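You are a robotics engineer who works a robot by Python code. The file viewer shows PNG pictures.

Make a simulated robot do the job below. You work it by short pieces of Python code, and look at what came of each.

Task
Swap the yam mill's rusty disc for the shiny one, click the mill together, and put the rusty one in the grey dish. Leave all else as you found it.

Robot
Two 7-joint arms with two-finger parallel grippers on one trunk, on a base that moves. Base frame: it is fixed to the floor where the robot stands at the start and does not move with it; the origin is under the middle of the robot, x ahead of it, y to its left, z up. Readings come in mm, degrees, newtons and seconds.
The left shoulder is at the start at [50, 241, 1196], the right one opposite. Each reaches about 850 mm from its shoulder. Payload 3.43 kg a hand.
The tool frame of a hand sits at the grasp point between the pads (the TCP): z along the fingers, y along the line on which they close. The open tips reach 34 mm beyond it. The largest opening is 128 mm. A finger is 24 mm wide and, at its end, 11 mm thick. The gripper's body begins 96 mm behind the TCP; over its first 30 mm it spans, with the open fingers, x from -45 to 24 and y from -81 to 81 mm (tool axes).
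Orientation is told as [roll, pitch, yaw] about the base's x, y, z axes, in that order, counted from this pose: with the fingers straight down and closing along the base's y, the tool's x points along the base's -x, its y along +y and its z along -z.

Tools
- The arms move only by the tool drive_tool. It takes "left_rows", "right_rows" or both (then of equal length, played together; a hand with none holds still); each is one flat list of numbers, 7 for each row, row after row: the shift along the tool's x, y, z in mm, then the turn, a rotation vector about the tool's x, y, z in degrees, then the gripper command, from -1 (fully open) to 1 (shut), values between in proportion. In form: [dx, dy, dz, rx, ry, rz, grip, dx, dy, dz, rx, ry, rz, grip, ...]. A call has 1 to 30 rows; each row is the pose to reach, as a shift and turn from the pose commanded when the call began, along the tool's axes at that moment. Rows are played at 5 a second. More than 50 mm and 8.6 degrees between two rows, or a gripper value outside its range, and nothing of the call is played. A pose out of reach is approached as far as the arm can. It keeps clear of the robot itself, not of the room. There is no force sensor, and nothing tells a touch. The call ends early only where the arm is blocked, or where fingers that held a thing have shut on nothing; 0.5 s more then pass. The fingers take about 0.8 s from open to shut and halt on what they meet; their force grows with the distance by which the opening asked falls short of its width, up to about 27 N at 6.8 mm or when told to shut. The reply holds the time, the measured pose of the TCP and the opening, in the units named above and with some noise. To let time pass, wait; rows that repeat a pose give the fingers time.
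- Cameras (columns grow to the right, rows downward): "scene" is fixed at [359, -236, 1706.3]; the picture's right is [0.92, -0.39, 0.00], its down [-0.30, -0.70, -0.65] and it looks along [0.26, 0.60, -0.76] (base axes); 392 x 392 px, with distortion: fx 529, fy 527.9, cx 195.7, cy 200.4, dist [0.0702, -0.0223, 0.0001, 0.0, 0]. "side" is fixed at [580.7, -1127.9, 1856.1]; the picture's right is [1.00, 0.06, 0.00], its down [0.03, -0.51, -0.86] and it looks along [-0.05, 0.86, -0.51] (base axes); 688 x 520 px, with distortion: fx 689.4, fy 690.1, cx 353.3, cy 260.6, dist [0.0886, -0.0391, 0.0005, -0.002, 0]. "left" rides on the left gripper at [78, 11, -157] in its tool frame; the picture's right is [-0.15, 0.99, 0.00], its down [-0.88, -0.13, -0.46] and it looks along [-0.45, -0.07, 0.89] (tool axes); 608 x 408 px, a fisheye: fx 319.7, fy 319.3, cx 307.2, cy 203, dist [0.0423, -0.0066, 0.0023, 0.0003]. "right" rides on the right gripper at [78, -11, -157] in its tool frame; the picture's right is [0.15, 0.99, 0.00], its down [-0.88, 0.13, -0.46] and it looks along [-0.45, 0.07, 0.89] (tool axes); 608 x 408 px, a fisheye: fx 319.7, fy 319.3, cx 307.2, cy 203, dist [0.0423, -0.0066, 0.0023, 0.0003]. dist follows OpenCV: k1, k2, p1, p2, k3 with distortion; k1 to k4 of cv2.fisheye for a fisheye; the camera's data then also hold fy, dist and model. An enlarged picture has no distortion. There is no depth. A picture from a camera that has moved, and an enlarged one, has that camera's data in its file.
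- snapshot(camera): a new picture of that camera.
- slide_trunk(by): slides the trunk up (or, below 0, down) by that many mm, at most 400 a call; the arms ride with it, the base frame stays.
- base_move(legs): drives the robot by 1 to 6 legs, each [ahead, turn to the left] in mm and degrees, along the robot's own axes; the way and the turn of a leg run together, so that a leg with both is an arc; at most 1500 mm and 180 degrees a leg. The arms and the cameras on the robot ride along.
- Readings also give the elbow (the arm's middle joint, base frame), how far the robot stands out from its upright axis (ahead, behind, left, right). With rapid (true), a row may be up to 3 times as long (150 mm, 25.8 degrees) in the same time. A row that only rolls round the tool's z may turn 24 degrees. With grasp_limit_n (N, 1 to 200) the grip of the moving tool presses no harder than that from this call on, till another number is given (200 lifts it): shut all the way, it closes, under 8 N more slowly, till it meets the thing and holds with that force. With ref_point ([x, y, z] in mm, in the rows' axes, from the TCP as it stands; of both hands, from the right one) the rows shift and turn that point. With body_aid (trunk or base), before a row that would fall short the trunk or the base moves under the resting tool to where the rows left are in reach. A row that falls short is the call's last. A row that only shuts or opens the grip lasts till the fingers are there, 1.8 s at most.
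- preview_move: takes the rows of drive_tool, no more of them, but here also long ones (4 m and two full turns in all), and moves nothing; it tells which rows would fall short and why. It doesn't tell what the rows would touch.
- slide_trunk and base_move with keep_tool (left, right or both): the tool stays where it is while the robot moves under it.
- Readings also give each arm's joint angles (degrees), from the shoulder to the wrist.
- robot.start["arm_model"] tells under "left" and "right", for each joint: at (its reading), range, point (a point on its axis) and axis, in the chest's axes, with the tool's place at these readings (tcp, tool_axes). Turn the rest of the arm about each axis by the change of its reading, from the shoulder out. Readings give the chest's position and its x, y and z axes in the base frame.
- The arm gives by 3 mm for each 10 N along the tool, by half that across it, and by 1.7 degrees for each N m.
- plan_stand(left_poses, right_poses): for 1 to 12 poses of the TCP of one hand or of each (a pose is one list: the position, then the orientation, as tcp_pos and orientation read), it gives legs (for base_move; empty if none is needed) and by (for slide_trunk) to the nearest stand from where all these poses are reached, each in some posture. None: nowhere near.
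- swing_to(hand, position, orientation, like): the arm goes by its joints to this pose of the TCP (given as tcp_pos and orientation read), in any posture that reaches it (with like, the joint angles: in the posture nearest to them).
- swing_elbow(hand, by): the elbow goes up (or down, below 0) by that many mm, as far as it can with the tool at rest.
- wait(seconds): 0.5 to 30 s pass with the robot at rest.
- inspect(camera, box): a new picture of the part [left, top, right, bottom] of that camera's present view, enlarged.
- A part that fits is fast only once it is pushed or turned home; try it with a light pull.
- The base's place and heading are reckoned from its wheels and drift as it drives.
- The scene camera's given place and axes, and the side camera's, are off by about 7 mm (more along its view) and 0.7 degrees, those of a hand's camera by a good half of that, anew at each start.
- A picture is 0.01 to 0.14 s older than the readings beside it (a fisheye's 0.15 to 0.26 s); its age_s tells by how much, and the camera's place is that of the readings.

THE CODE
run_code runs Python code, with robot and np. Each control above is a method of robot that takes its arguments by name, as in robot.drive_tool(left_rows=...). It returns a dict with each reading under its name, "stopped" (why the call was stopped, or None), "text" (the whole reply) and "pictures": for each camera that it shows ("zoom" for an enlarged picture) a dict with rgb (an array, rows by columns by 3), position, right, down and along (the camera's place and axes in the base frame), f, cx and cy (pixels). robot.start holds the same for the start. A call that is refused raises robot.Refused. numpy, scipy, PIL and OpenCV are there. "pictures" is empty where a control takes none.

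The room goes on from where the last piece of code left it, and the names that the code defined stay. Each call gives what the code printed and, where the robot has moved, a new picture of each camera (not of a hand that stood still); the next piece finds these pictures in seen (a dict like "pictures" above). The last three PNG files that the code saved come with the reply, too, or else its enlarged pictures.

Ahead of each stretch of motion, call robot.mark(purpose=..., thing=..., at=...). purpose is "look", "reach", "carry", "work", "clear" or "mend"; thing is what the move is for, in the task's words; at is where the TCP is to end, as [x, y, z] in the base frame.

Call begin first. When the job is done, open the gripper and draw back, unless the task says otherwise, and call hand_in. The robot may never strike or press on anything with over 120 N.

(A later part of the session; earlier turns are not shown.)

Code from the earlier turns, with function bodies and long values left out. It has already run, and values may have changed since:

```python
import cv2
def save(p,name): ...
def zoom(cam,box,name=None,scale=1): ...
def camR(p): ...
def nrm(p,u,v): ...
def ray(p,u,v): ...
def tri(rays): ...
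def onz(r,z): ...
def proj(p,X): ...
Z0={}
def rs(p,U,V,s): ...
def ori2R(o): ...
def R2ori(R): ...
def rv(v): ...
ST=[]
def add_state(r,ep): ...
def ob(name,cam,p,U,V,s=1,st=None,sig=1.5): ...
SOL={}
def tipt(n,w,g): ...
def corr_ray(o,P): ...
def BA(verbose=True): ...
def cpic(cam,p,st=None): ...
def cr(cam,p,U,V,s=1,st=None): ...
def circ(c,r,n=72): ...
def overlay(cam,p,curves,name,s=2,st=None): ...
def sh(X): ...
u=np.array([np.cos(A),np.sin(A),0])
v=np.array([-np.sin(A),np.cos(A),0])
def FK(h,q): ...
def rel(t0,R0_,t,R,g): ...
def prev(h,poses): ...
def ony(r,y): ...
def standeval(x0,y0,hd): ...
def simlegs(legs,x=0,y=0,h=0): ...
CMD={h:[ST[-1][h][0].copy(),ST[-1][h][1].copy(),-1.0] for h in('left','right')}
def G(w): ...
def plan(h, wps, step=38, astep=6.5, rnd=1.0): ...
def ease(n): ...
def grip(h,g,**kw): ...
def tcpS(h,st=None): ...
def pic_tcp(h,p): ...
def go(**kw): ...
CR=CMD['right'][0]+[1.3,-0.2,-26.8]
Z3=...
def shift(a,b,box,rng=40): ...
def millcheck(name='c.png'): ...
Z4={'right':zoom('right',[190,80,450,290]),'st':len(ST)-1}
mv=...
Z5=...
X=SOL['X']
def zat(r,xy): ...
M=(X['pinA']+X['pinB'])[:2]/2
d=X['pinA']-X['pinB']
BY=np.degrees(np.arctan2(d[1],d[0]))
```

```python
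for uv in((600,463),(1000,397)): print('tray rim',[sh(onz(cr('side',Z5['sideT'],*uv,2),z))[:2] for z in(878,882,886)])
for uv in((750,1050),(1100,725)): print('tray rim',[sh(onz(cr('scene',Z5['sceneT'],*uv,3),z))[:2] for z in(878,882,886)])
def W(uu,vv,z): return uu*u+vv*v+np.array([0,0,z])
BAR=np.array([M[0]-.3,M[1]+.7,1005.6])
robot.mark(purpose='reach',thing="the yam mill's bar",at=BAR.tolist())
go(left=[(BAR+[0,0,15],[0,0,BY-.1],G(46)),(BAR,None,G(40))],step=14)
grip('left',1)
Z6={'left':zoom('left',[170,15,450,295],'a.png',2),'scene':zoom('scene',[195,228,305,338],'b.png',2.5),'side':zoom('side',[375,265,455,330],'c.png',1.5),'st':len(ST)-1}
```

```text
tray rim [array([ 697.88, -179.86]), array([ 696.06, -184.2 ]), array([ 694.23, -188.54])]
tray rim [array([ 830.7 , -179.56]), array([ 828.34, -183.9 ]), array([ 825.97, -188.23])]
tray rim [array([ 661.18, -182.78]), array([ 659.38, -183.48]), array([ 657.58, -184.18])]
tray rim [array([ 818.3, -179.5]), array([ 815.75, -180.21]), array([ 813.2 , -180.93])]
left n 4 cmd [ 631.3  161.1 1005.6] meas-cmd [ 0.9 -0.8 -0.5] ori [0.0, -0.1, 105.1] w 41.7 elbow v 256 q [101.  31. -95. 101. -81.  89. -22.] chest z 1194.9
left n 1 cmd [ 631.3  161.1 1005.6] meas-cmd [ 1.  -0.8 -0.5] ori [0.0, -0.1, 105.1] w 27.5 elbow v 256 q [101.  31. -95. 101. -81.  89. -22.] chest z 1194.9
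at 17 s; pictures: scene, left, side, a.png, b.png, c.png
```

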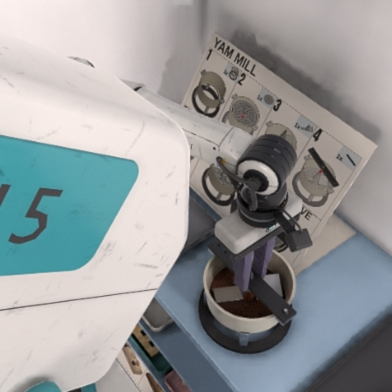

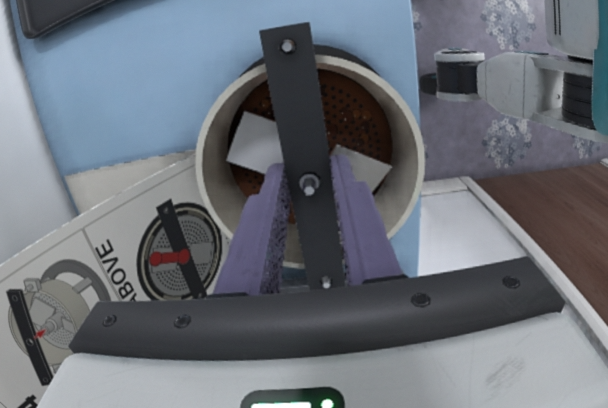

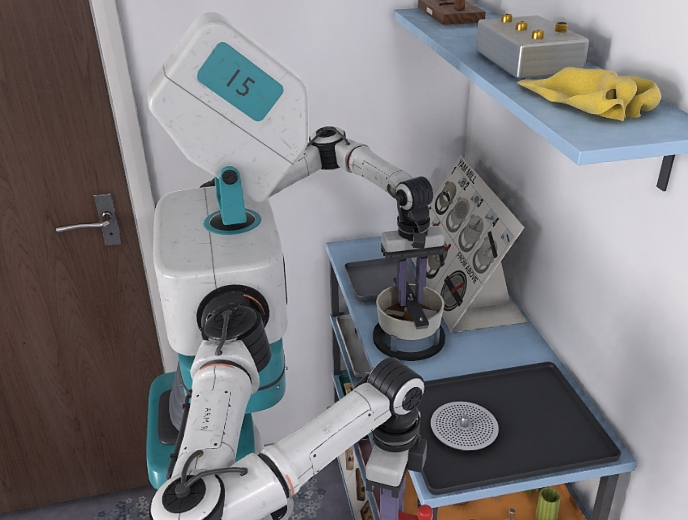

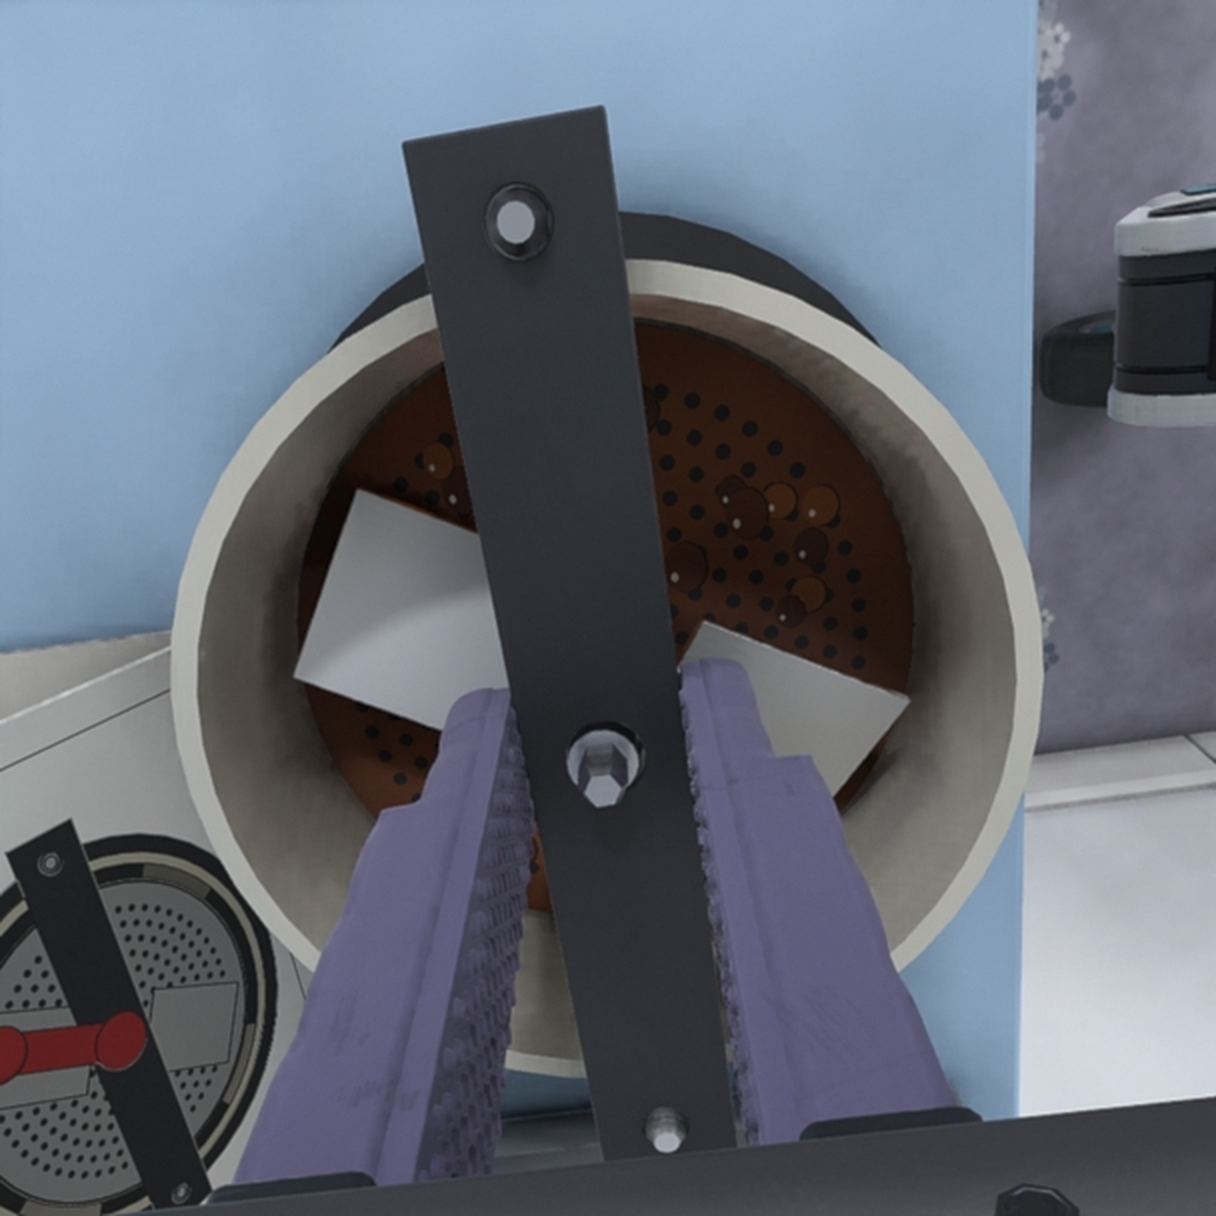

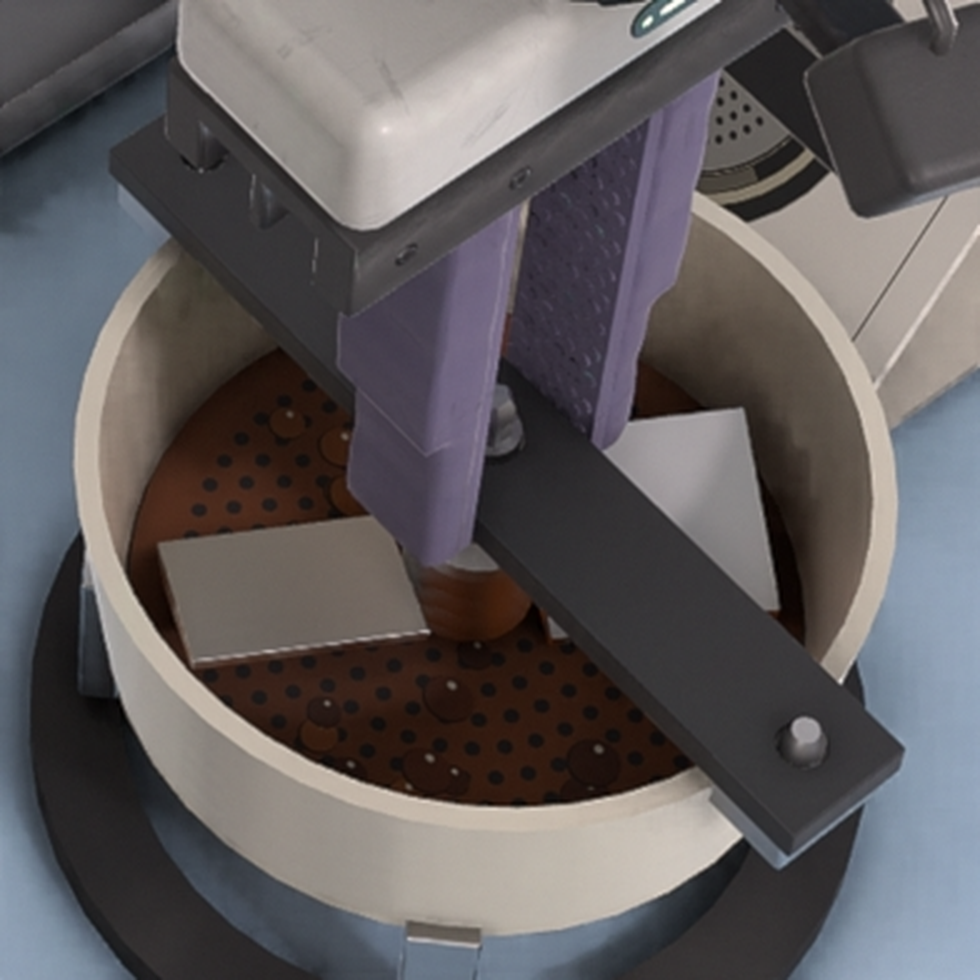

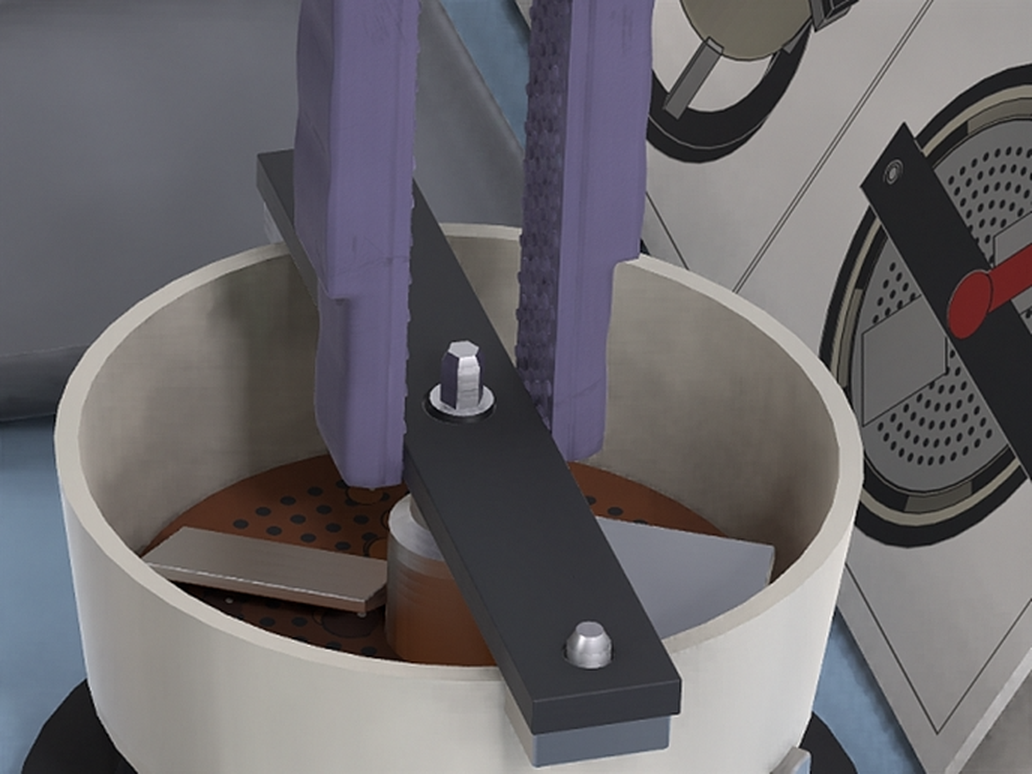

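```python
for k,uv in {'pinA':(666,1139),'pinB':(515,221),'barB_r':(403,145),'barB_l':(605,106),'hex0':(602,789)}.items(): ob(k,'left',Z6['left'],*uv,2,sig=1.5)
ob('T:left:+:+:i','side',Z6['side'],402,484,1.5,sig=2)
BA(False); X=SOL['X']; print((X['pinA']+X['pinB'])/2,'tcp',tcpS('left')[0],R2ori(tcpS('left')[1]),'read',ST[-1]['left'][0])
BAR_R=CMD['left'][1].copy()
robot.mark(purpose='work',thing="the yam mill's bar",at=(BAR+[0,0,35]).tolist())
go(left=[(BAR+[0,0,8],None,None)],n=4)
Z7={'left':zoom('left',[170,15,450,295],'a.png',1.5),'side':millcheck(),'st':len(ST)-1}
```

```text
big T:right:+:+:i right 0 2.9
  big T:right:-:+:i right 0 3.0
  big T:right:-:-:i right 0 2.9
  big knob right 2 2.5
  big T:left:+:+:i side 9 4.2
[631.37 160.1  983.47] tcp [ 633.09  161.22 1004.94] [ -0.01  -0.15 105.1 ] read [ 632.3  160.3 1005.1]
left n 4 cmd [ 631.3  161.1 1013.6] meas-cmd [-1.2  0.  -1.3] ori [0.0, 0.0, 105.1] w 27.5 elbow v 258 q [101.  31. -95. 101. -80.  89. -22.] chest z 1194.9
mill shift px (0.35 mm each) [-0.01 -0.01  1.  ] [-0.   -0.01  1.  ]
at 18 s; pictures: scene, left, side, a.png, c.png
```

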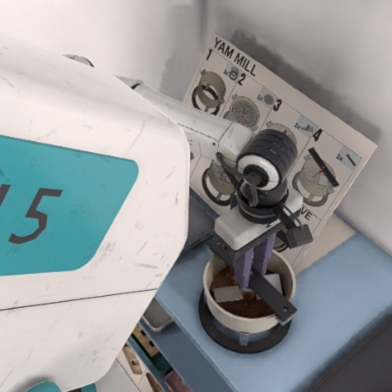

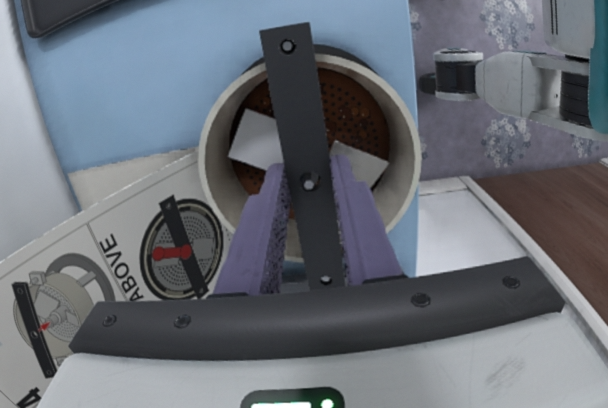

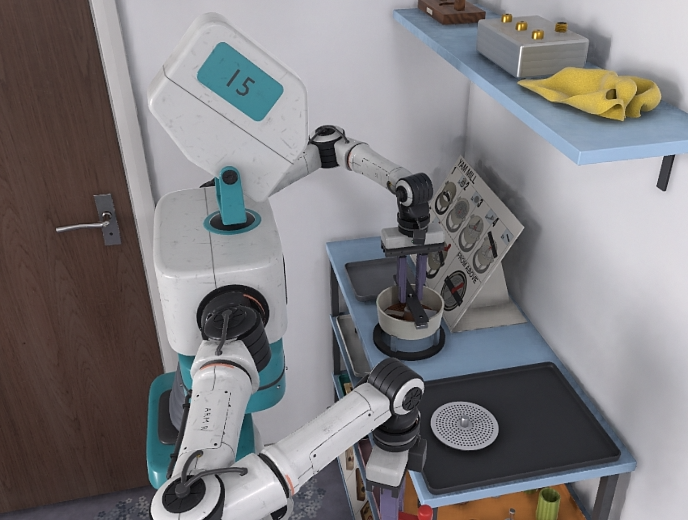

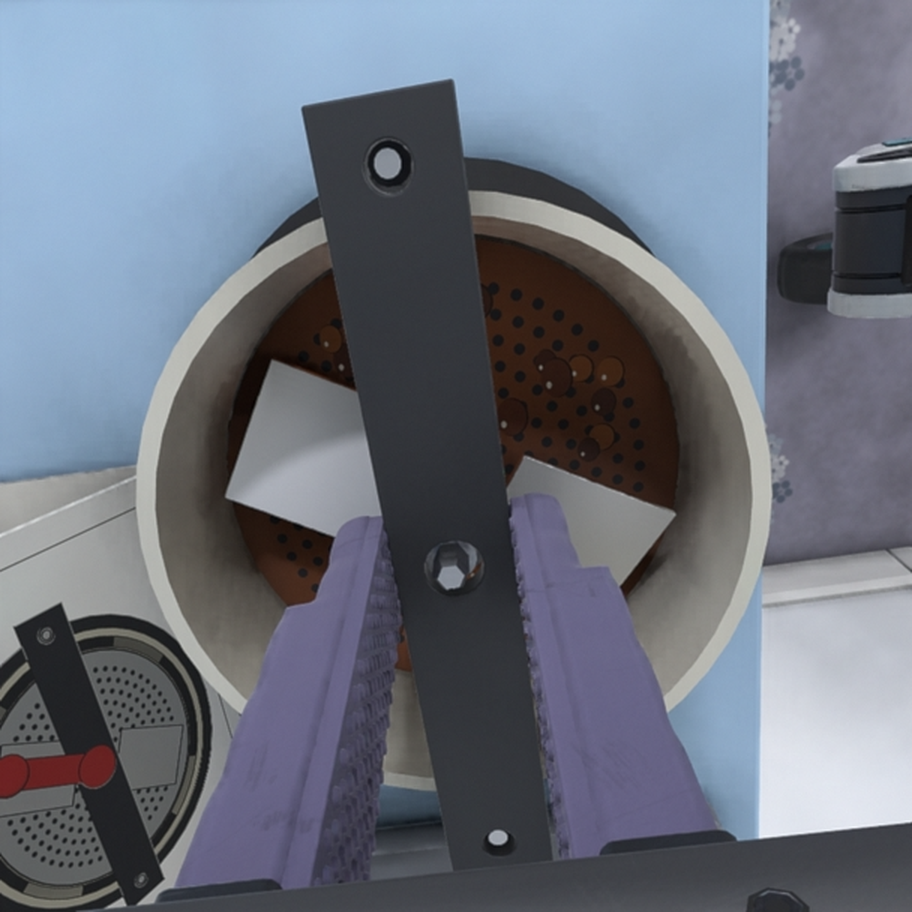

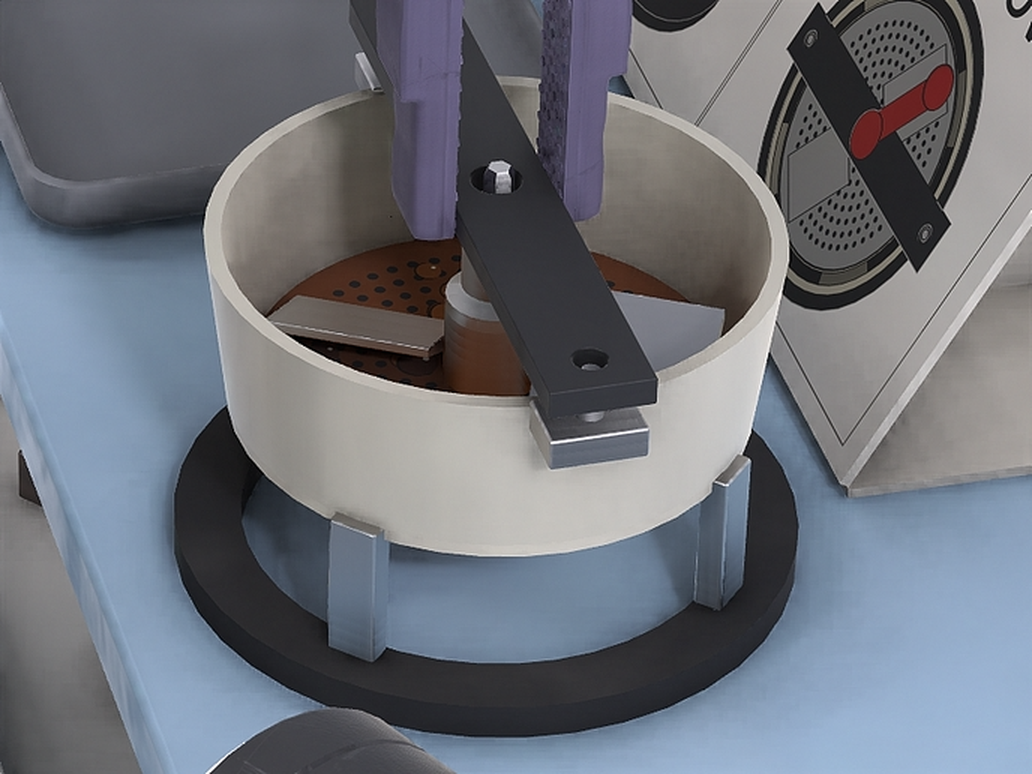

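```python
BT=W(710,-144,904.6); o_=[0,0,15.7]
mv=dict(left=[(BAR+[0,0,45],None,None),(W(708,-140,1040),o_,None),(BT+[0,0,95],None,None),(BT+[0,0,8],None,None)])
if go(**mv,preview=True,astep=7.6):
    robot.mark(purpose='carry',thing="the yam mill's bar",at=BT.tolist())
    go(left=[(BAR+[0,0,28],None,None)],n=3,quiet=True)
    go(**mv,astep=7.6)
    Z8={'left':zoom('left',[170,15,450,295],'a.png',1.5),'side':zoom('side',[405,330,530,400],'b.png',2),'scene':zoom('scene',[260,270,392,392],'c.png',2.5),'st':len(ST)-1}
```

```text
17 rows: every row is in reach
left n 17 cmd [722.48  53.5  912.6 ] meas-cmd [-0.98 -1.6  -2.2 ] ori [-0.1, 0.1, 16.0] w 27.5 elbow v 116 q [  88.    5.  -96.   70.  -90.   84. -114.] chest z 1194.4
at 23 s; pictures: scene, left, side, a.png, b.png, c.png
```

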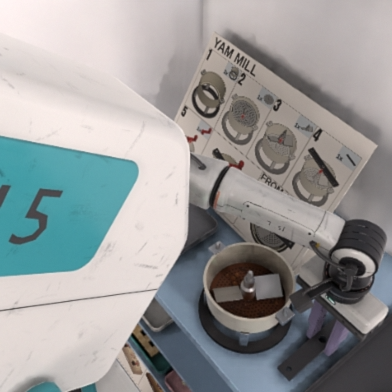

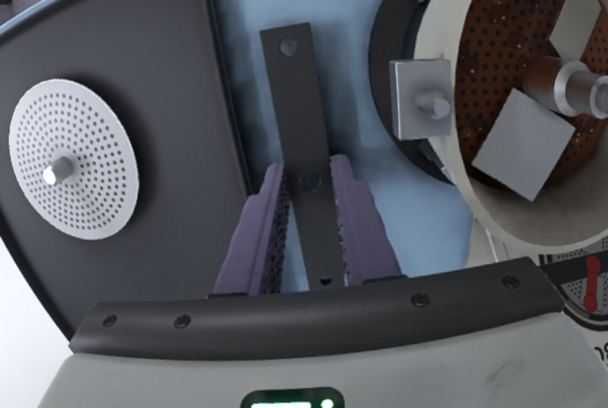

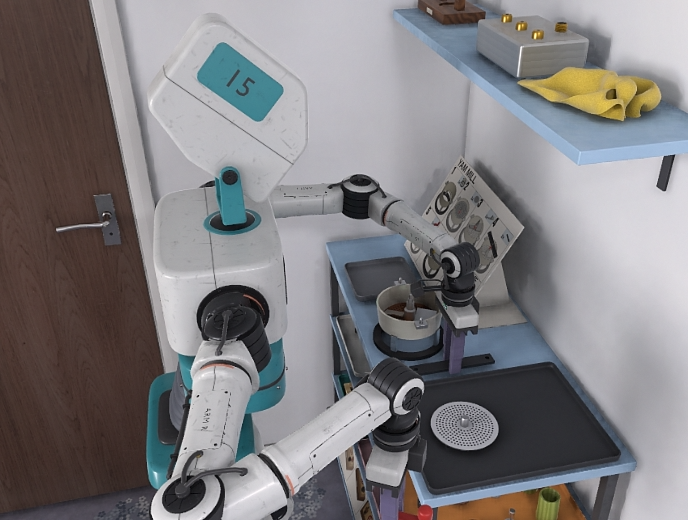

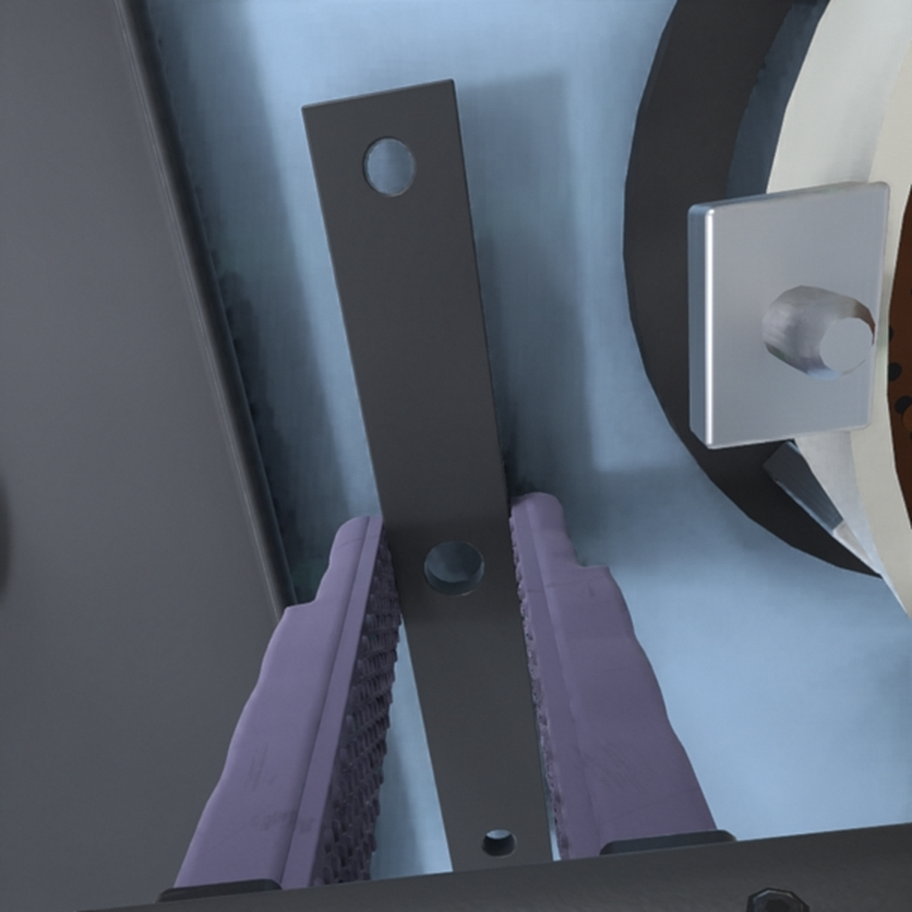

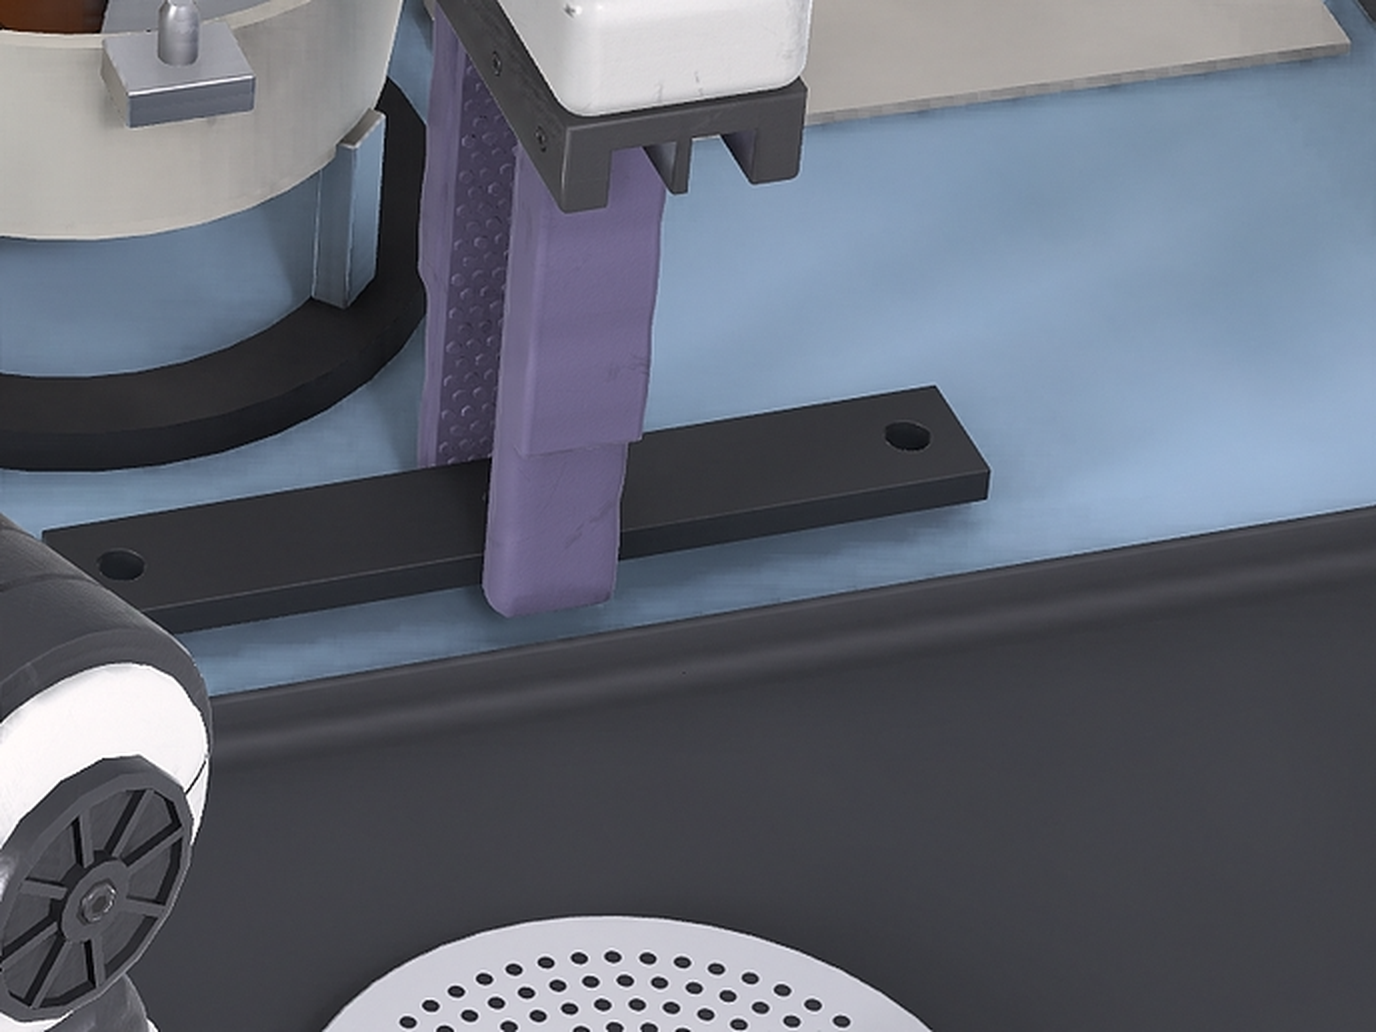

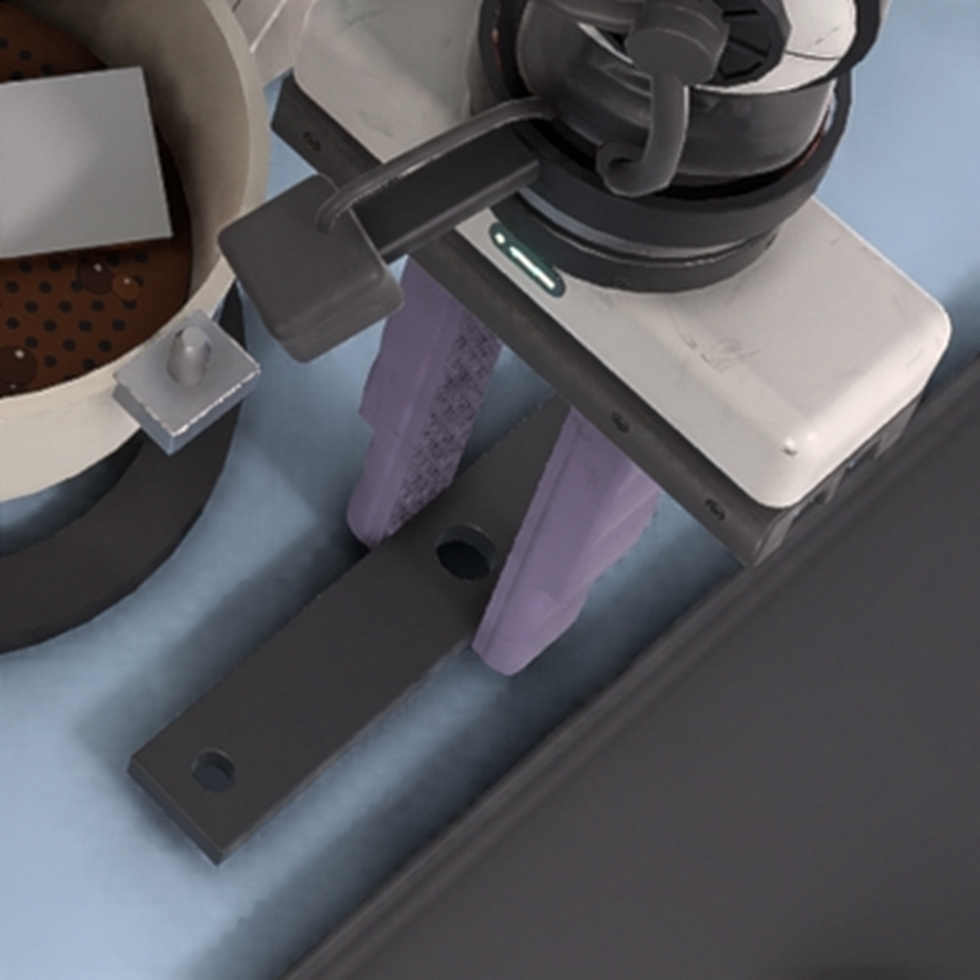

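```python
Z8['ldisc']=zoom('left',[5,70,145,245],'a.png',1.5)
Z8['rot']=zoom('side',[385,285,438,325],'b.png',1.5)
Z8['rotS']=zoom('scene',[210,250,290,320],'c.png',2.5)
```

```text
at 23 s; pictures: a.png, b.png, c.png
```

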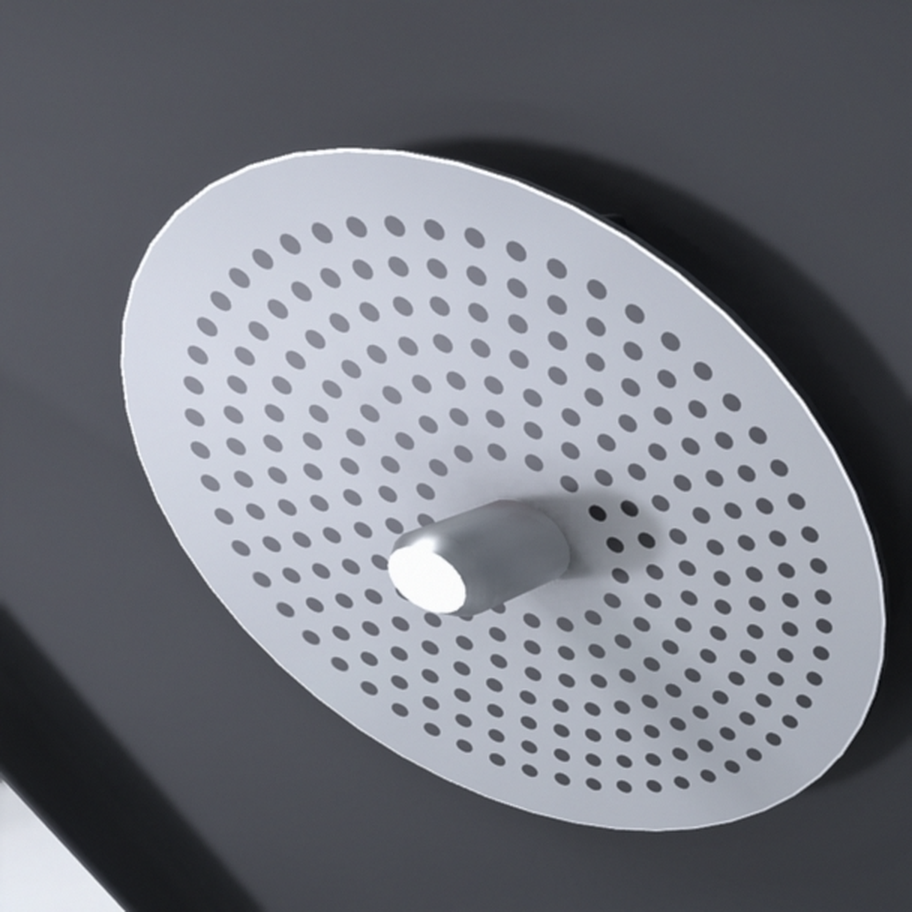

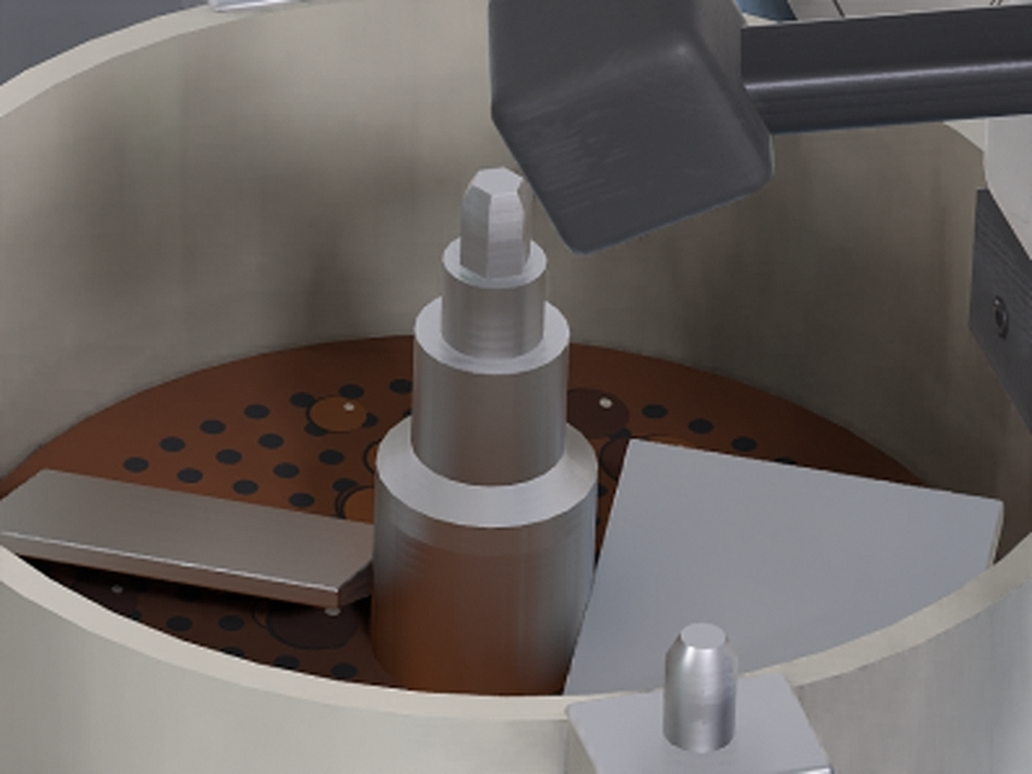

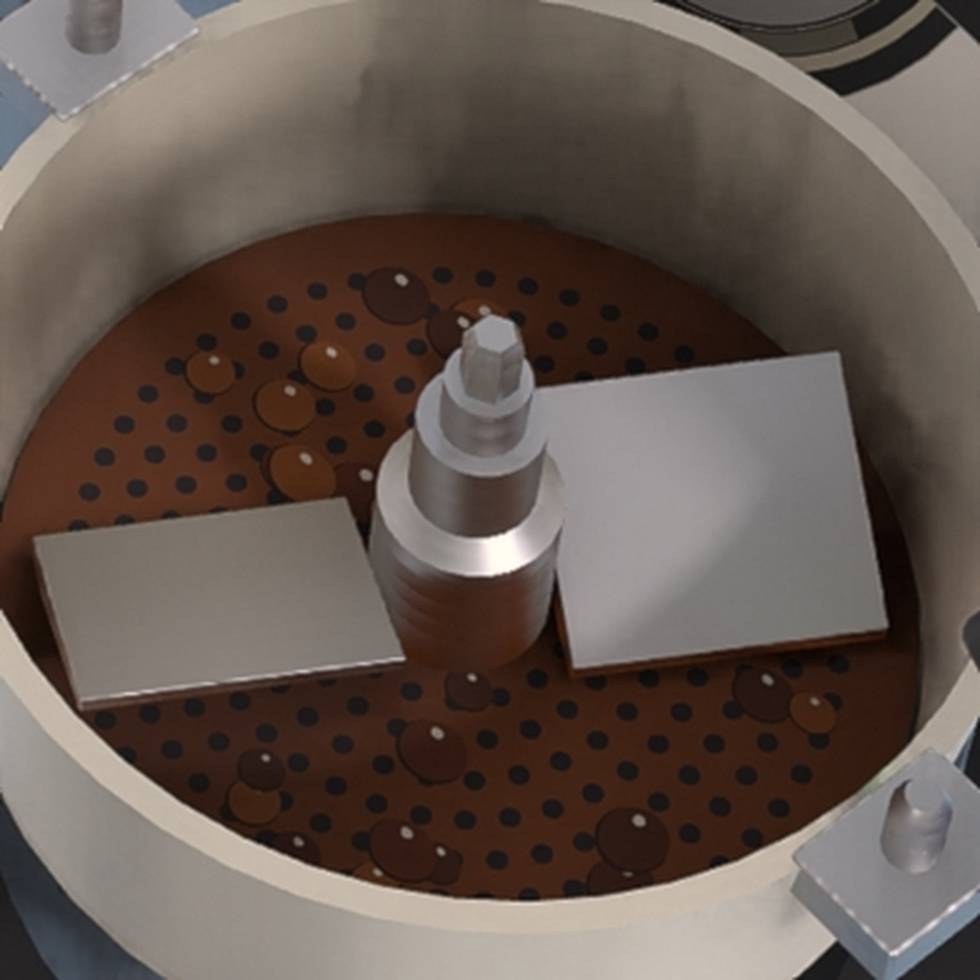

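```python
import types
def patch_const(fn,old,new):
    def pc(co):
        return co.replace(co_consts=tuple(pc(c) if isinstance(c,types.CodeType) else (new if isinstance(c,tuple) and c==old else c) for c in co.co_consts))
    fn.__code__=pc(fn.__code__)
patch_const(BA,(.4,.4,.4,.08,.08,.08),(.9,.9,.7,.12,.12,.12))   # my own adjustment: the readings are noisier than I first assumed
ob('pinB','left',Z8['left'],846,346,1.5,sig=2); ob('peg','left',Z8['ldisc'],428,580,1.5,sig=2)
ob('b8B','left',Z8['left'],388,166,1.5); ob('b8B','side',Z8['side'],120,565,2); ob('b8B','scene',Z8['scene'],213,769,2.5)
ob('b8A','left',Z8['left'],499,842,1.5); ob('b8A','side',Z8['side'],907,436,2)
ob('b8C','left',Z8['left'],454,568,1.5); ob('b8C','scene',Z8['scene'],467,551,2.5)
BA(False); X=SOL['X']
print((X['pinA']+X['pinB'])/2,X['hub'],X['peg'],X['b8A'],X['b8B'],X['b8C'],'bar top on mill',X['barA_l'][2])
for (st,h) in SOL['st']: print(st,h,tcpS(h,st)[0],R2ori(tcpS(h,st)[1]),'read',ST[st][h][0])
print(SOL['cam'],SOL['g'],SOL['b'])
M=(X['pinA']+X['pinB'])[:2]/2; c=X['hex0'][:2]-[.1,.1]
cs=[circ([*c,z],r) for z,r in((979.5,6),(969.5,9),(953,9),(950.5,13),(923.5,13))]+[circ([*M,923.3],64.3)]
overlay('side',Z8['rot'],cs,'a.png',1.5); overlay('scene',Z8['rotS'],cs,'b.png',2.5)
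overlay('left',Z8['left'],[circ([*M,z],r) for z,r in((869.5,84),(877.5,84))],'c.png',1.5)
```

```text
big T:right:+:+:i right 0 2.8
  big T:right:-:+:i right 0 2.9
  big T:right:-:-:i right 0 2.9
  big T:left:+:+:i side 9 4.0
[631.27 160.02 983.36] [630.91 160.17 998.43] [ 733.33 -131.09  903.92] [801.73  75.68 884.39] [643.71  29.17 885.01] [723.56  52.62 883.48] bar top on mill 978.1086711689155
0 left [ 301.07  220.35 1128.08] [-0.11 -0.06  0.06] read [ 301.6  219.9 1127.5]
0 right [ 481.76  -96.87 1114.08] [ 0.06  0.11 -0.  ] read [ 481.4  -96.6 1114.6]
1 left [ 462.53  224.52 1128.51] [-0.15  0.1  16.01] read [ 463.5  225.3 1129.3]
1 right [ 724.94  -31.18 1113.74] [ 0.09 -0.07 15.87] read [ 725.1  -31.  1113.8]
2 right [ 630.05  160.14 1041.94] [ -0.22  -0.25 -14.82] read [ 629.9  161.6 1041.5]
4 left [ 468.67  304.96 1094.39] [ 0.08  0.05 59.9 ] read [ 468.7  304.6 1094.8]
4 right [ 633.86  159.44 1014.86] [ -0.1   -0.21 -14.92] read [ 633.8  158.9 1015.3]
7 left [ 631.97  158.81 1033.43] [  0.09   0.01 105.64] read [ 632.5  159.2 1032.6]
9 left [ 633.14  161.46 1004.37] [  0.    -0.18 105.09] read [ 632.3  160.3 1005.1]
12 left [722.15  52.61 911.35] [-0.24  0.16 15.99] read [721.5  51.9 910.4]
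{'scene': array([  5.26,  -4.94, -15.81,   0.01,   0.01,  -0.33]), 'side': array([-0.23,  1.12, -4.22, -0.2 , -0.12,  0.61]), 'left': array([-0.15, -0.08, -2.51, -0.14, -0.33, -0.22]), 'right': array([-6.7 ,  1.23,  5.8 , -0.22,  0.14,  0.11])} [-0.29  0.98  0.07  0.36] [-0.71  1.41 -0.08]
at 23 s; pictures: a.png, b.png, c.png
```

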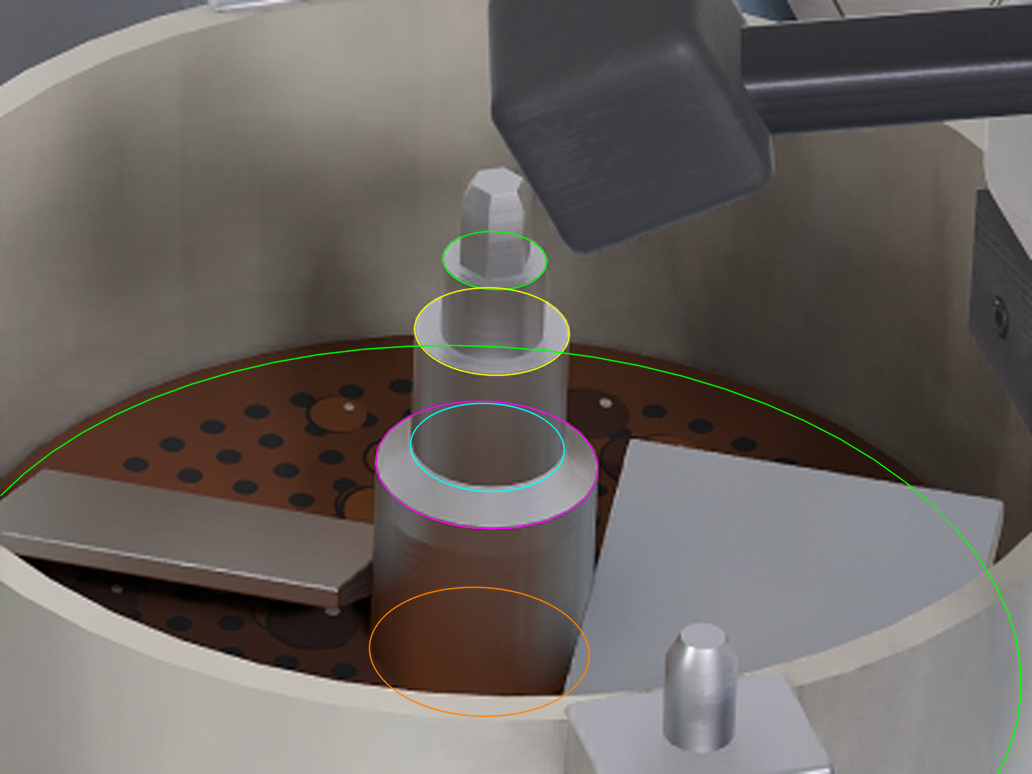

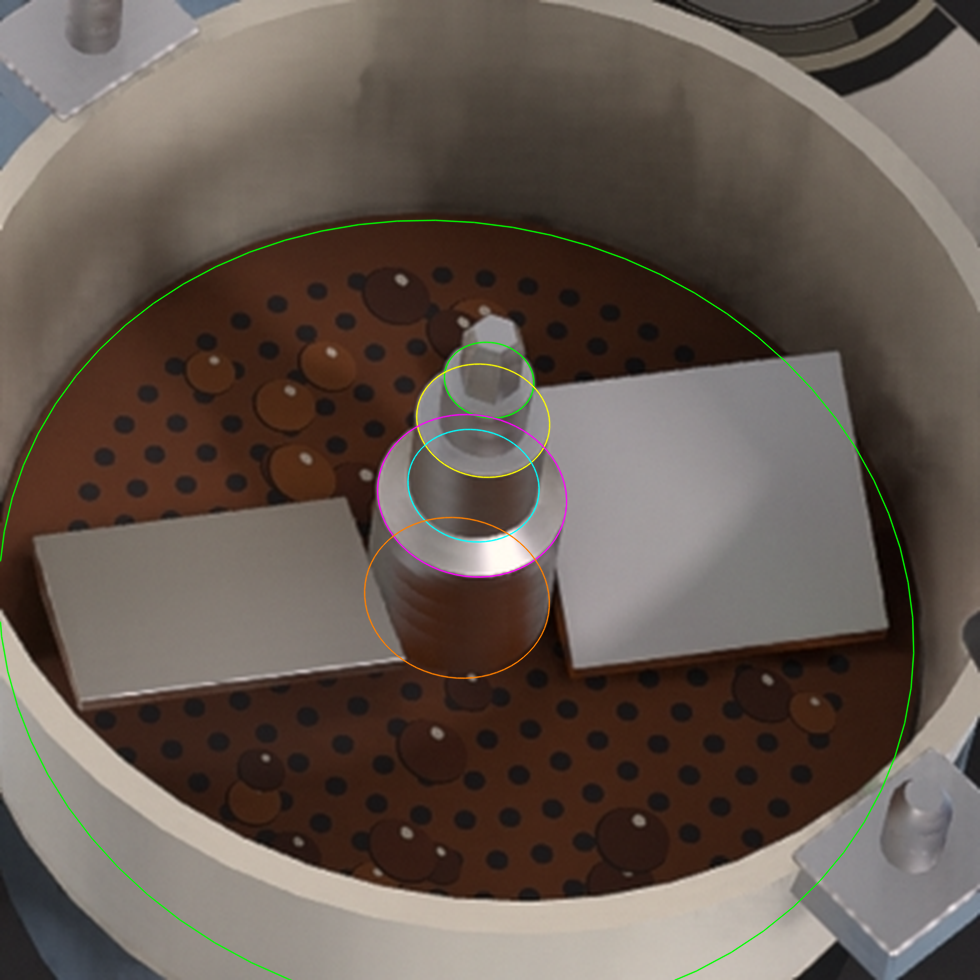

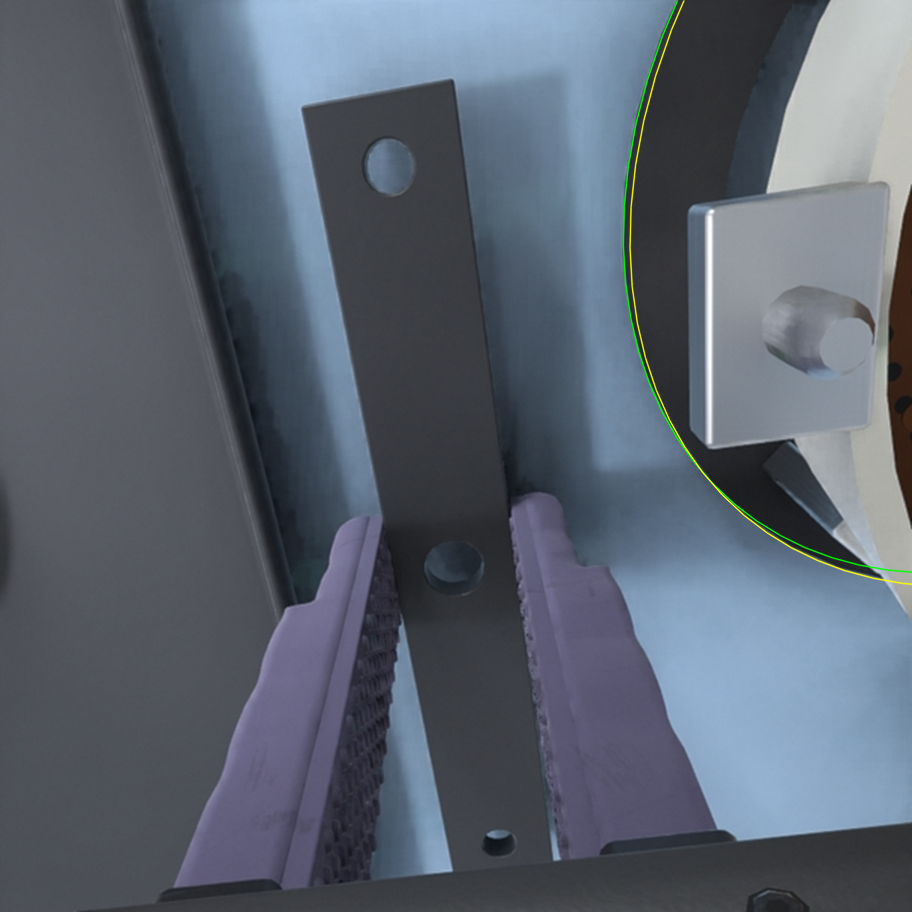

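```python
robot.mark(purpose='carry',thing="the yam mill's bar",at=BT.tolist())
go(left=[(BT,None,None)],n=3)
BT_R=CMD['left'][1].copy()
Z9={'left':zoom('left',[170,15,450,295]),'side':zoom('side',[405,330,530,400]),'scene':zoom('scene',[260,270,392,392]),'st':len(ST)-1}
print('bar moved px',shift(Z8['side'],Z9['side'],[420,185,500,255]),'finger',shift(Z8['side'],Z9['side'],[265,40,410,110]),'mm/px',1500/Z9['side']['f'])
robot.mark(purpose='clear',thing="the yam mill's bar",at=(BT+[0,0,100]).tolist())
grip('left',G(40),quiet=True)
RO=np.array([*(X['hex0'][:2]+[-.6,.5]),990.3])
robot.mark(purpose='reach',thing="the yam mill's rotor",at=RO.tolist())
go(left=[(BT+[0,0,105],None,None),(W(690,-100,1045),[0,0,3],None),(RO+[0,0,55],[0,0,-14.7],None),(RO+[0,0,22],None,G(40))])
Z10={'left':zoom('left',[230,100,400,270],'a.png',1.5),'side':zoom('side',[380,275,445,325],'b.png',1.5),'scene':zoom('scene',[195,228,305,338],'c.png',2.5),'st':len(ST)-1}
```

```text
left n 3 cmd [722.48  53.5  904.6 ] meas-cmd [-0.88 -1.5  -0.3 ] ori [0.0, 0.1, 15.4] w 27.5 elbow v 120 q [  87.    5.  -97.   70.  -90.   82. -115.] chest z 1198.9
bar moved px [-1.06 14.59  0.98] finger [-3.62 15.77  0.98] mm/px 0.3930302633302764
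left n 10 cmd [ 631.19  160.91 1012.3 ] meas-cmd [-1.19  0.49  0.6 ] ori [0.1, -0.2, -14.6] w 39.5 elbow v 263 q [  96.   32.  -88.  102.  -84.   94. -140.] chest z 1198.8
at 27 s; pictures: scene, left, side, a.png, b.png, c.png
```

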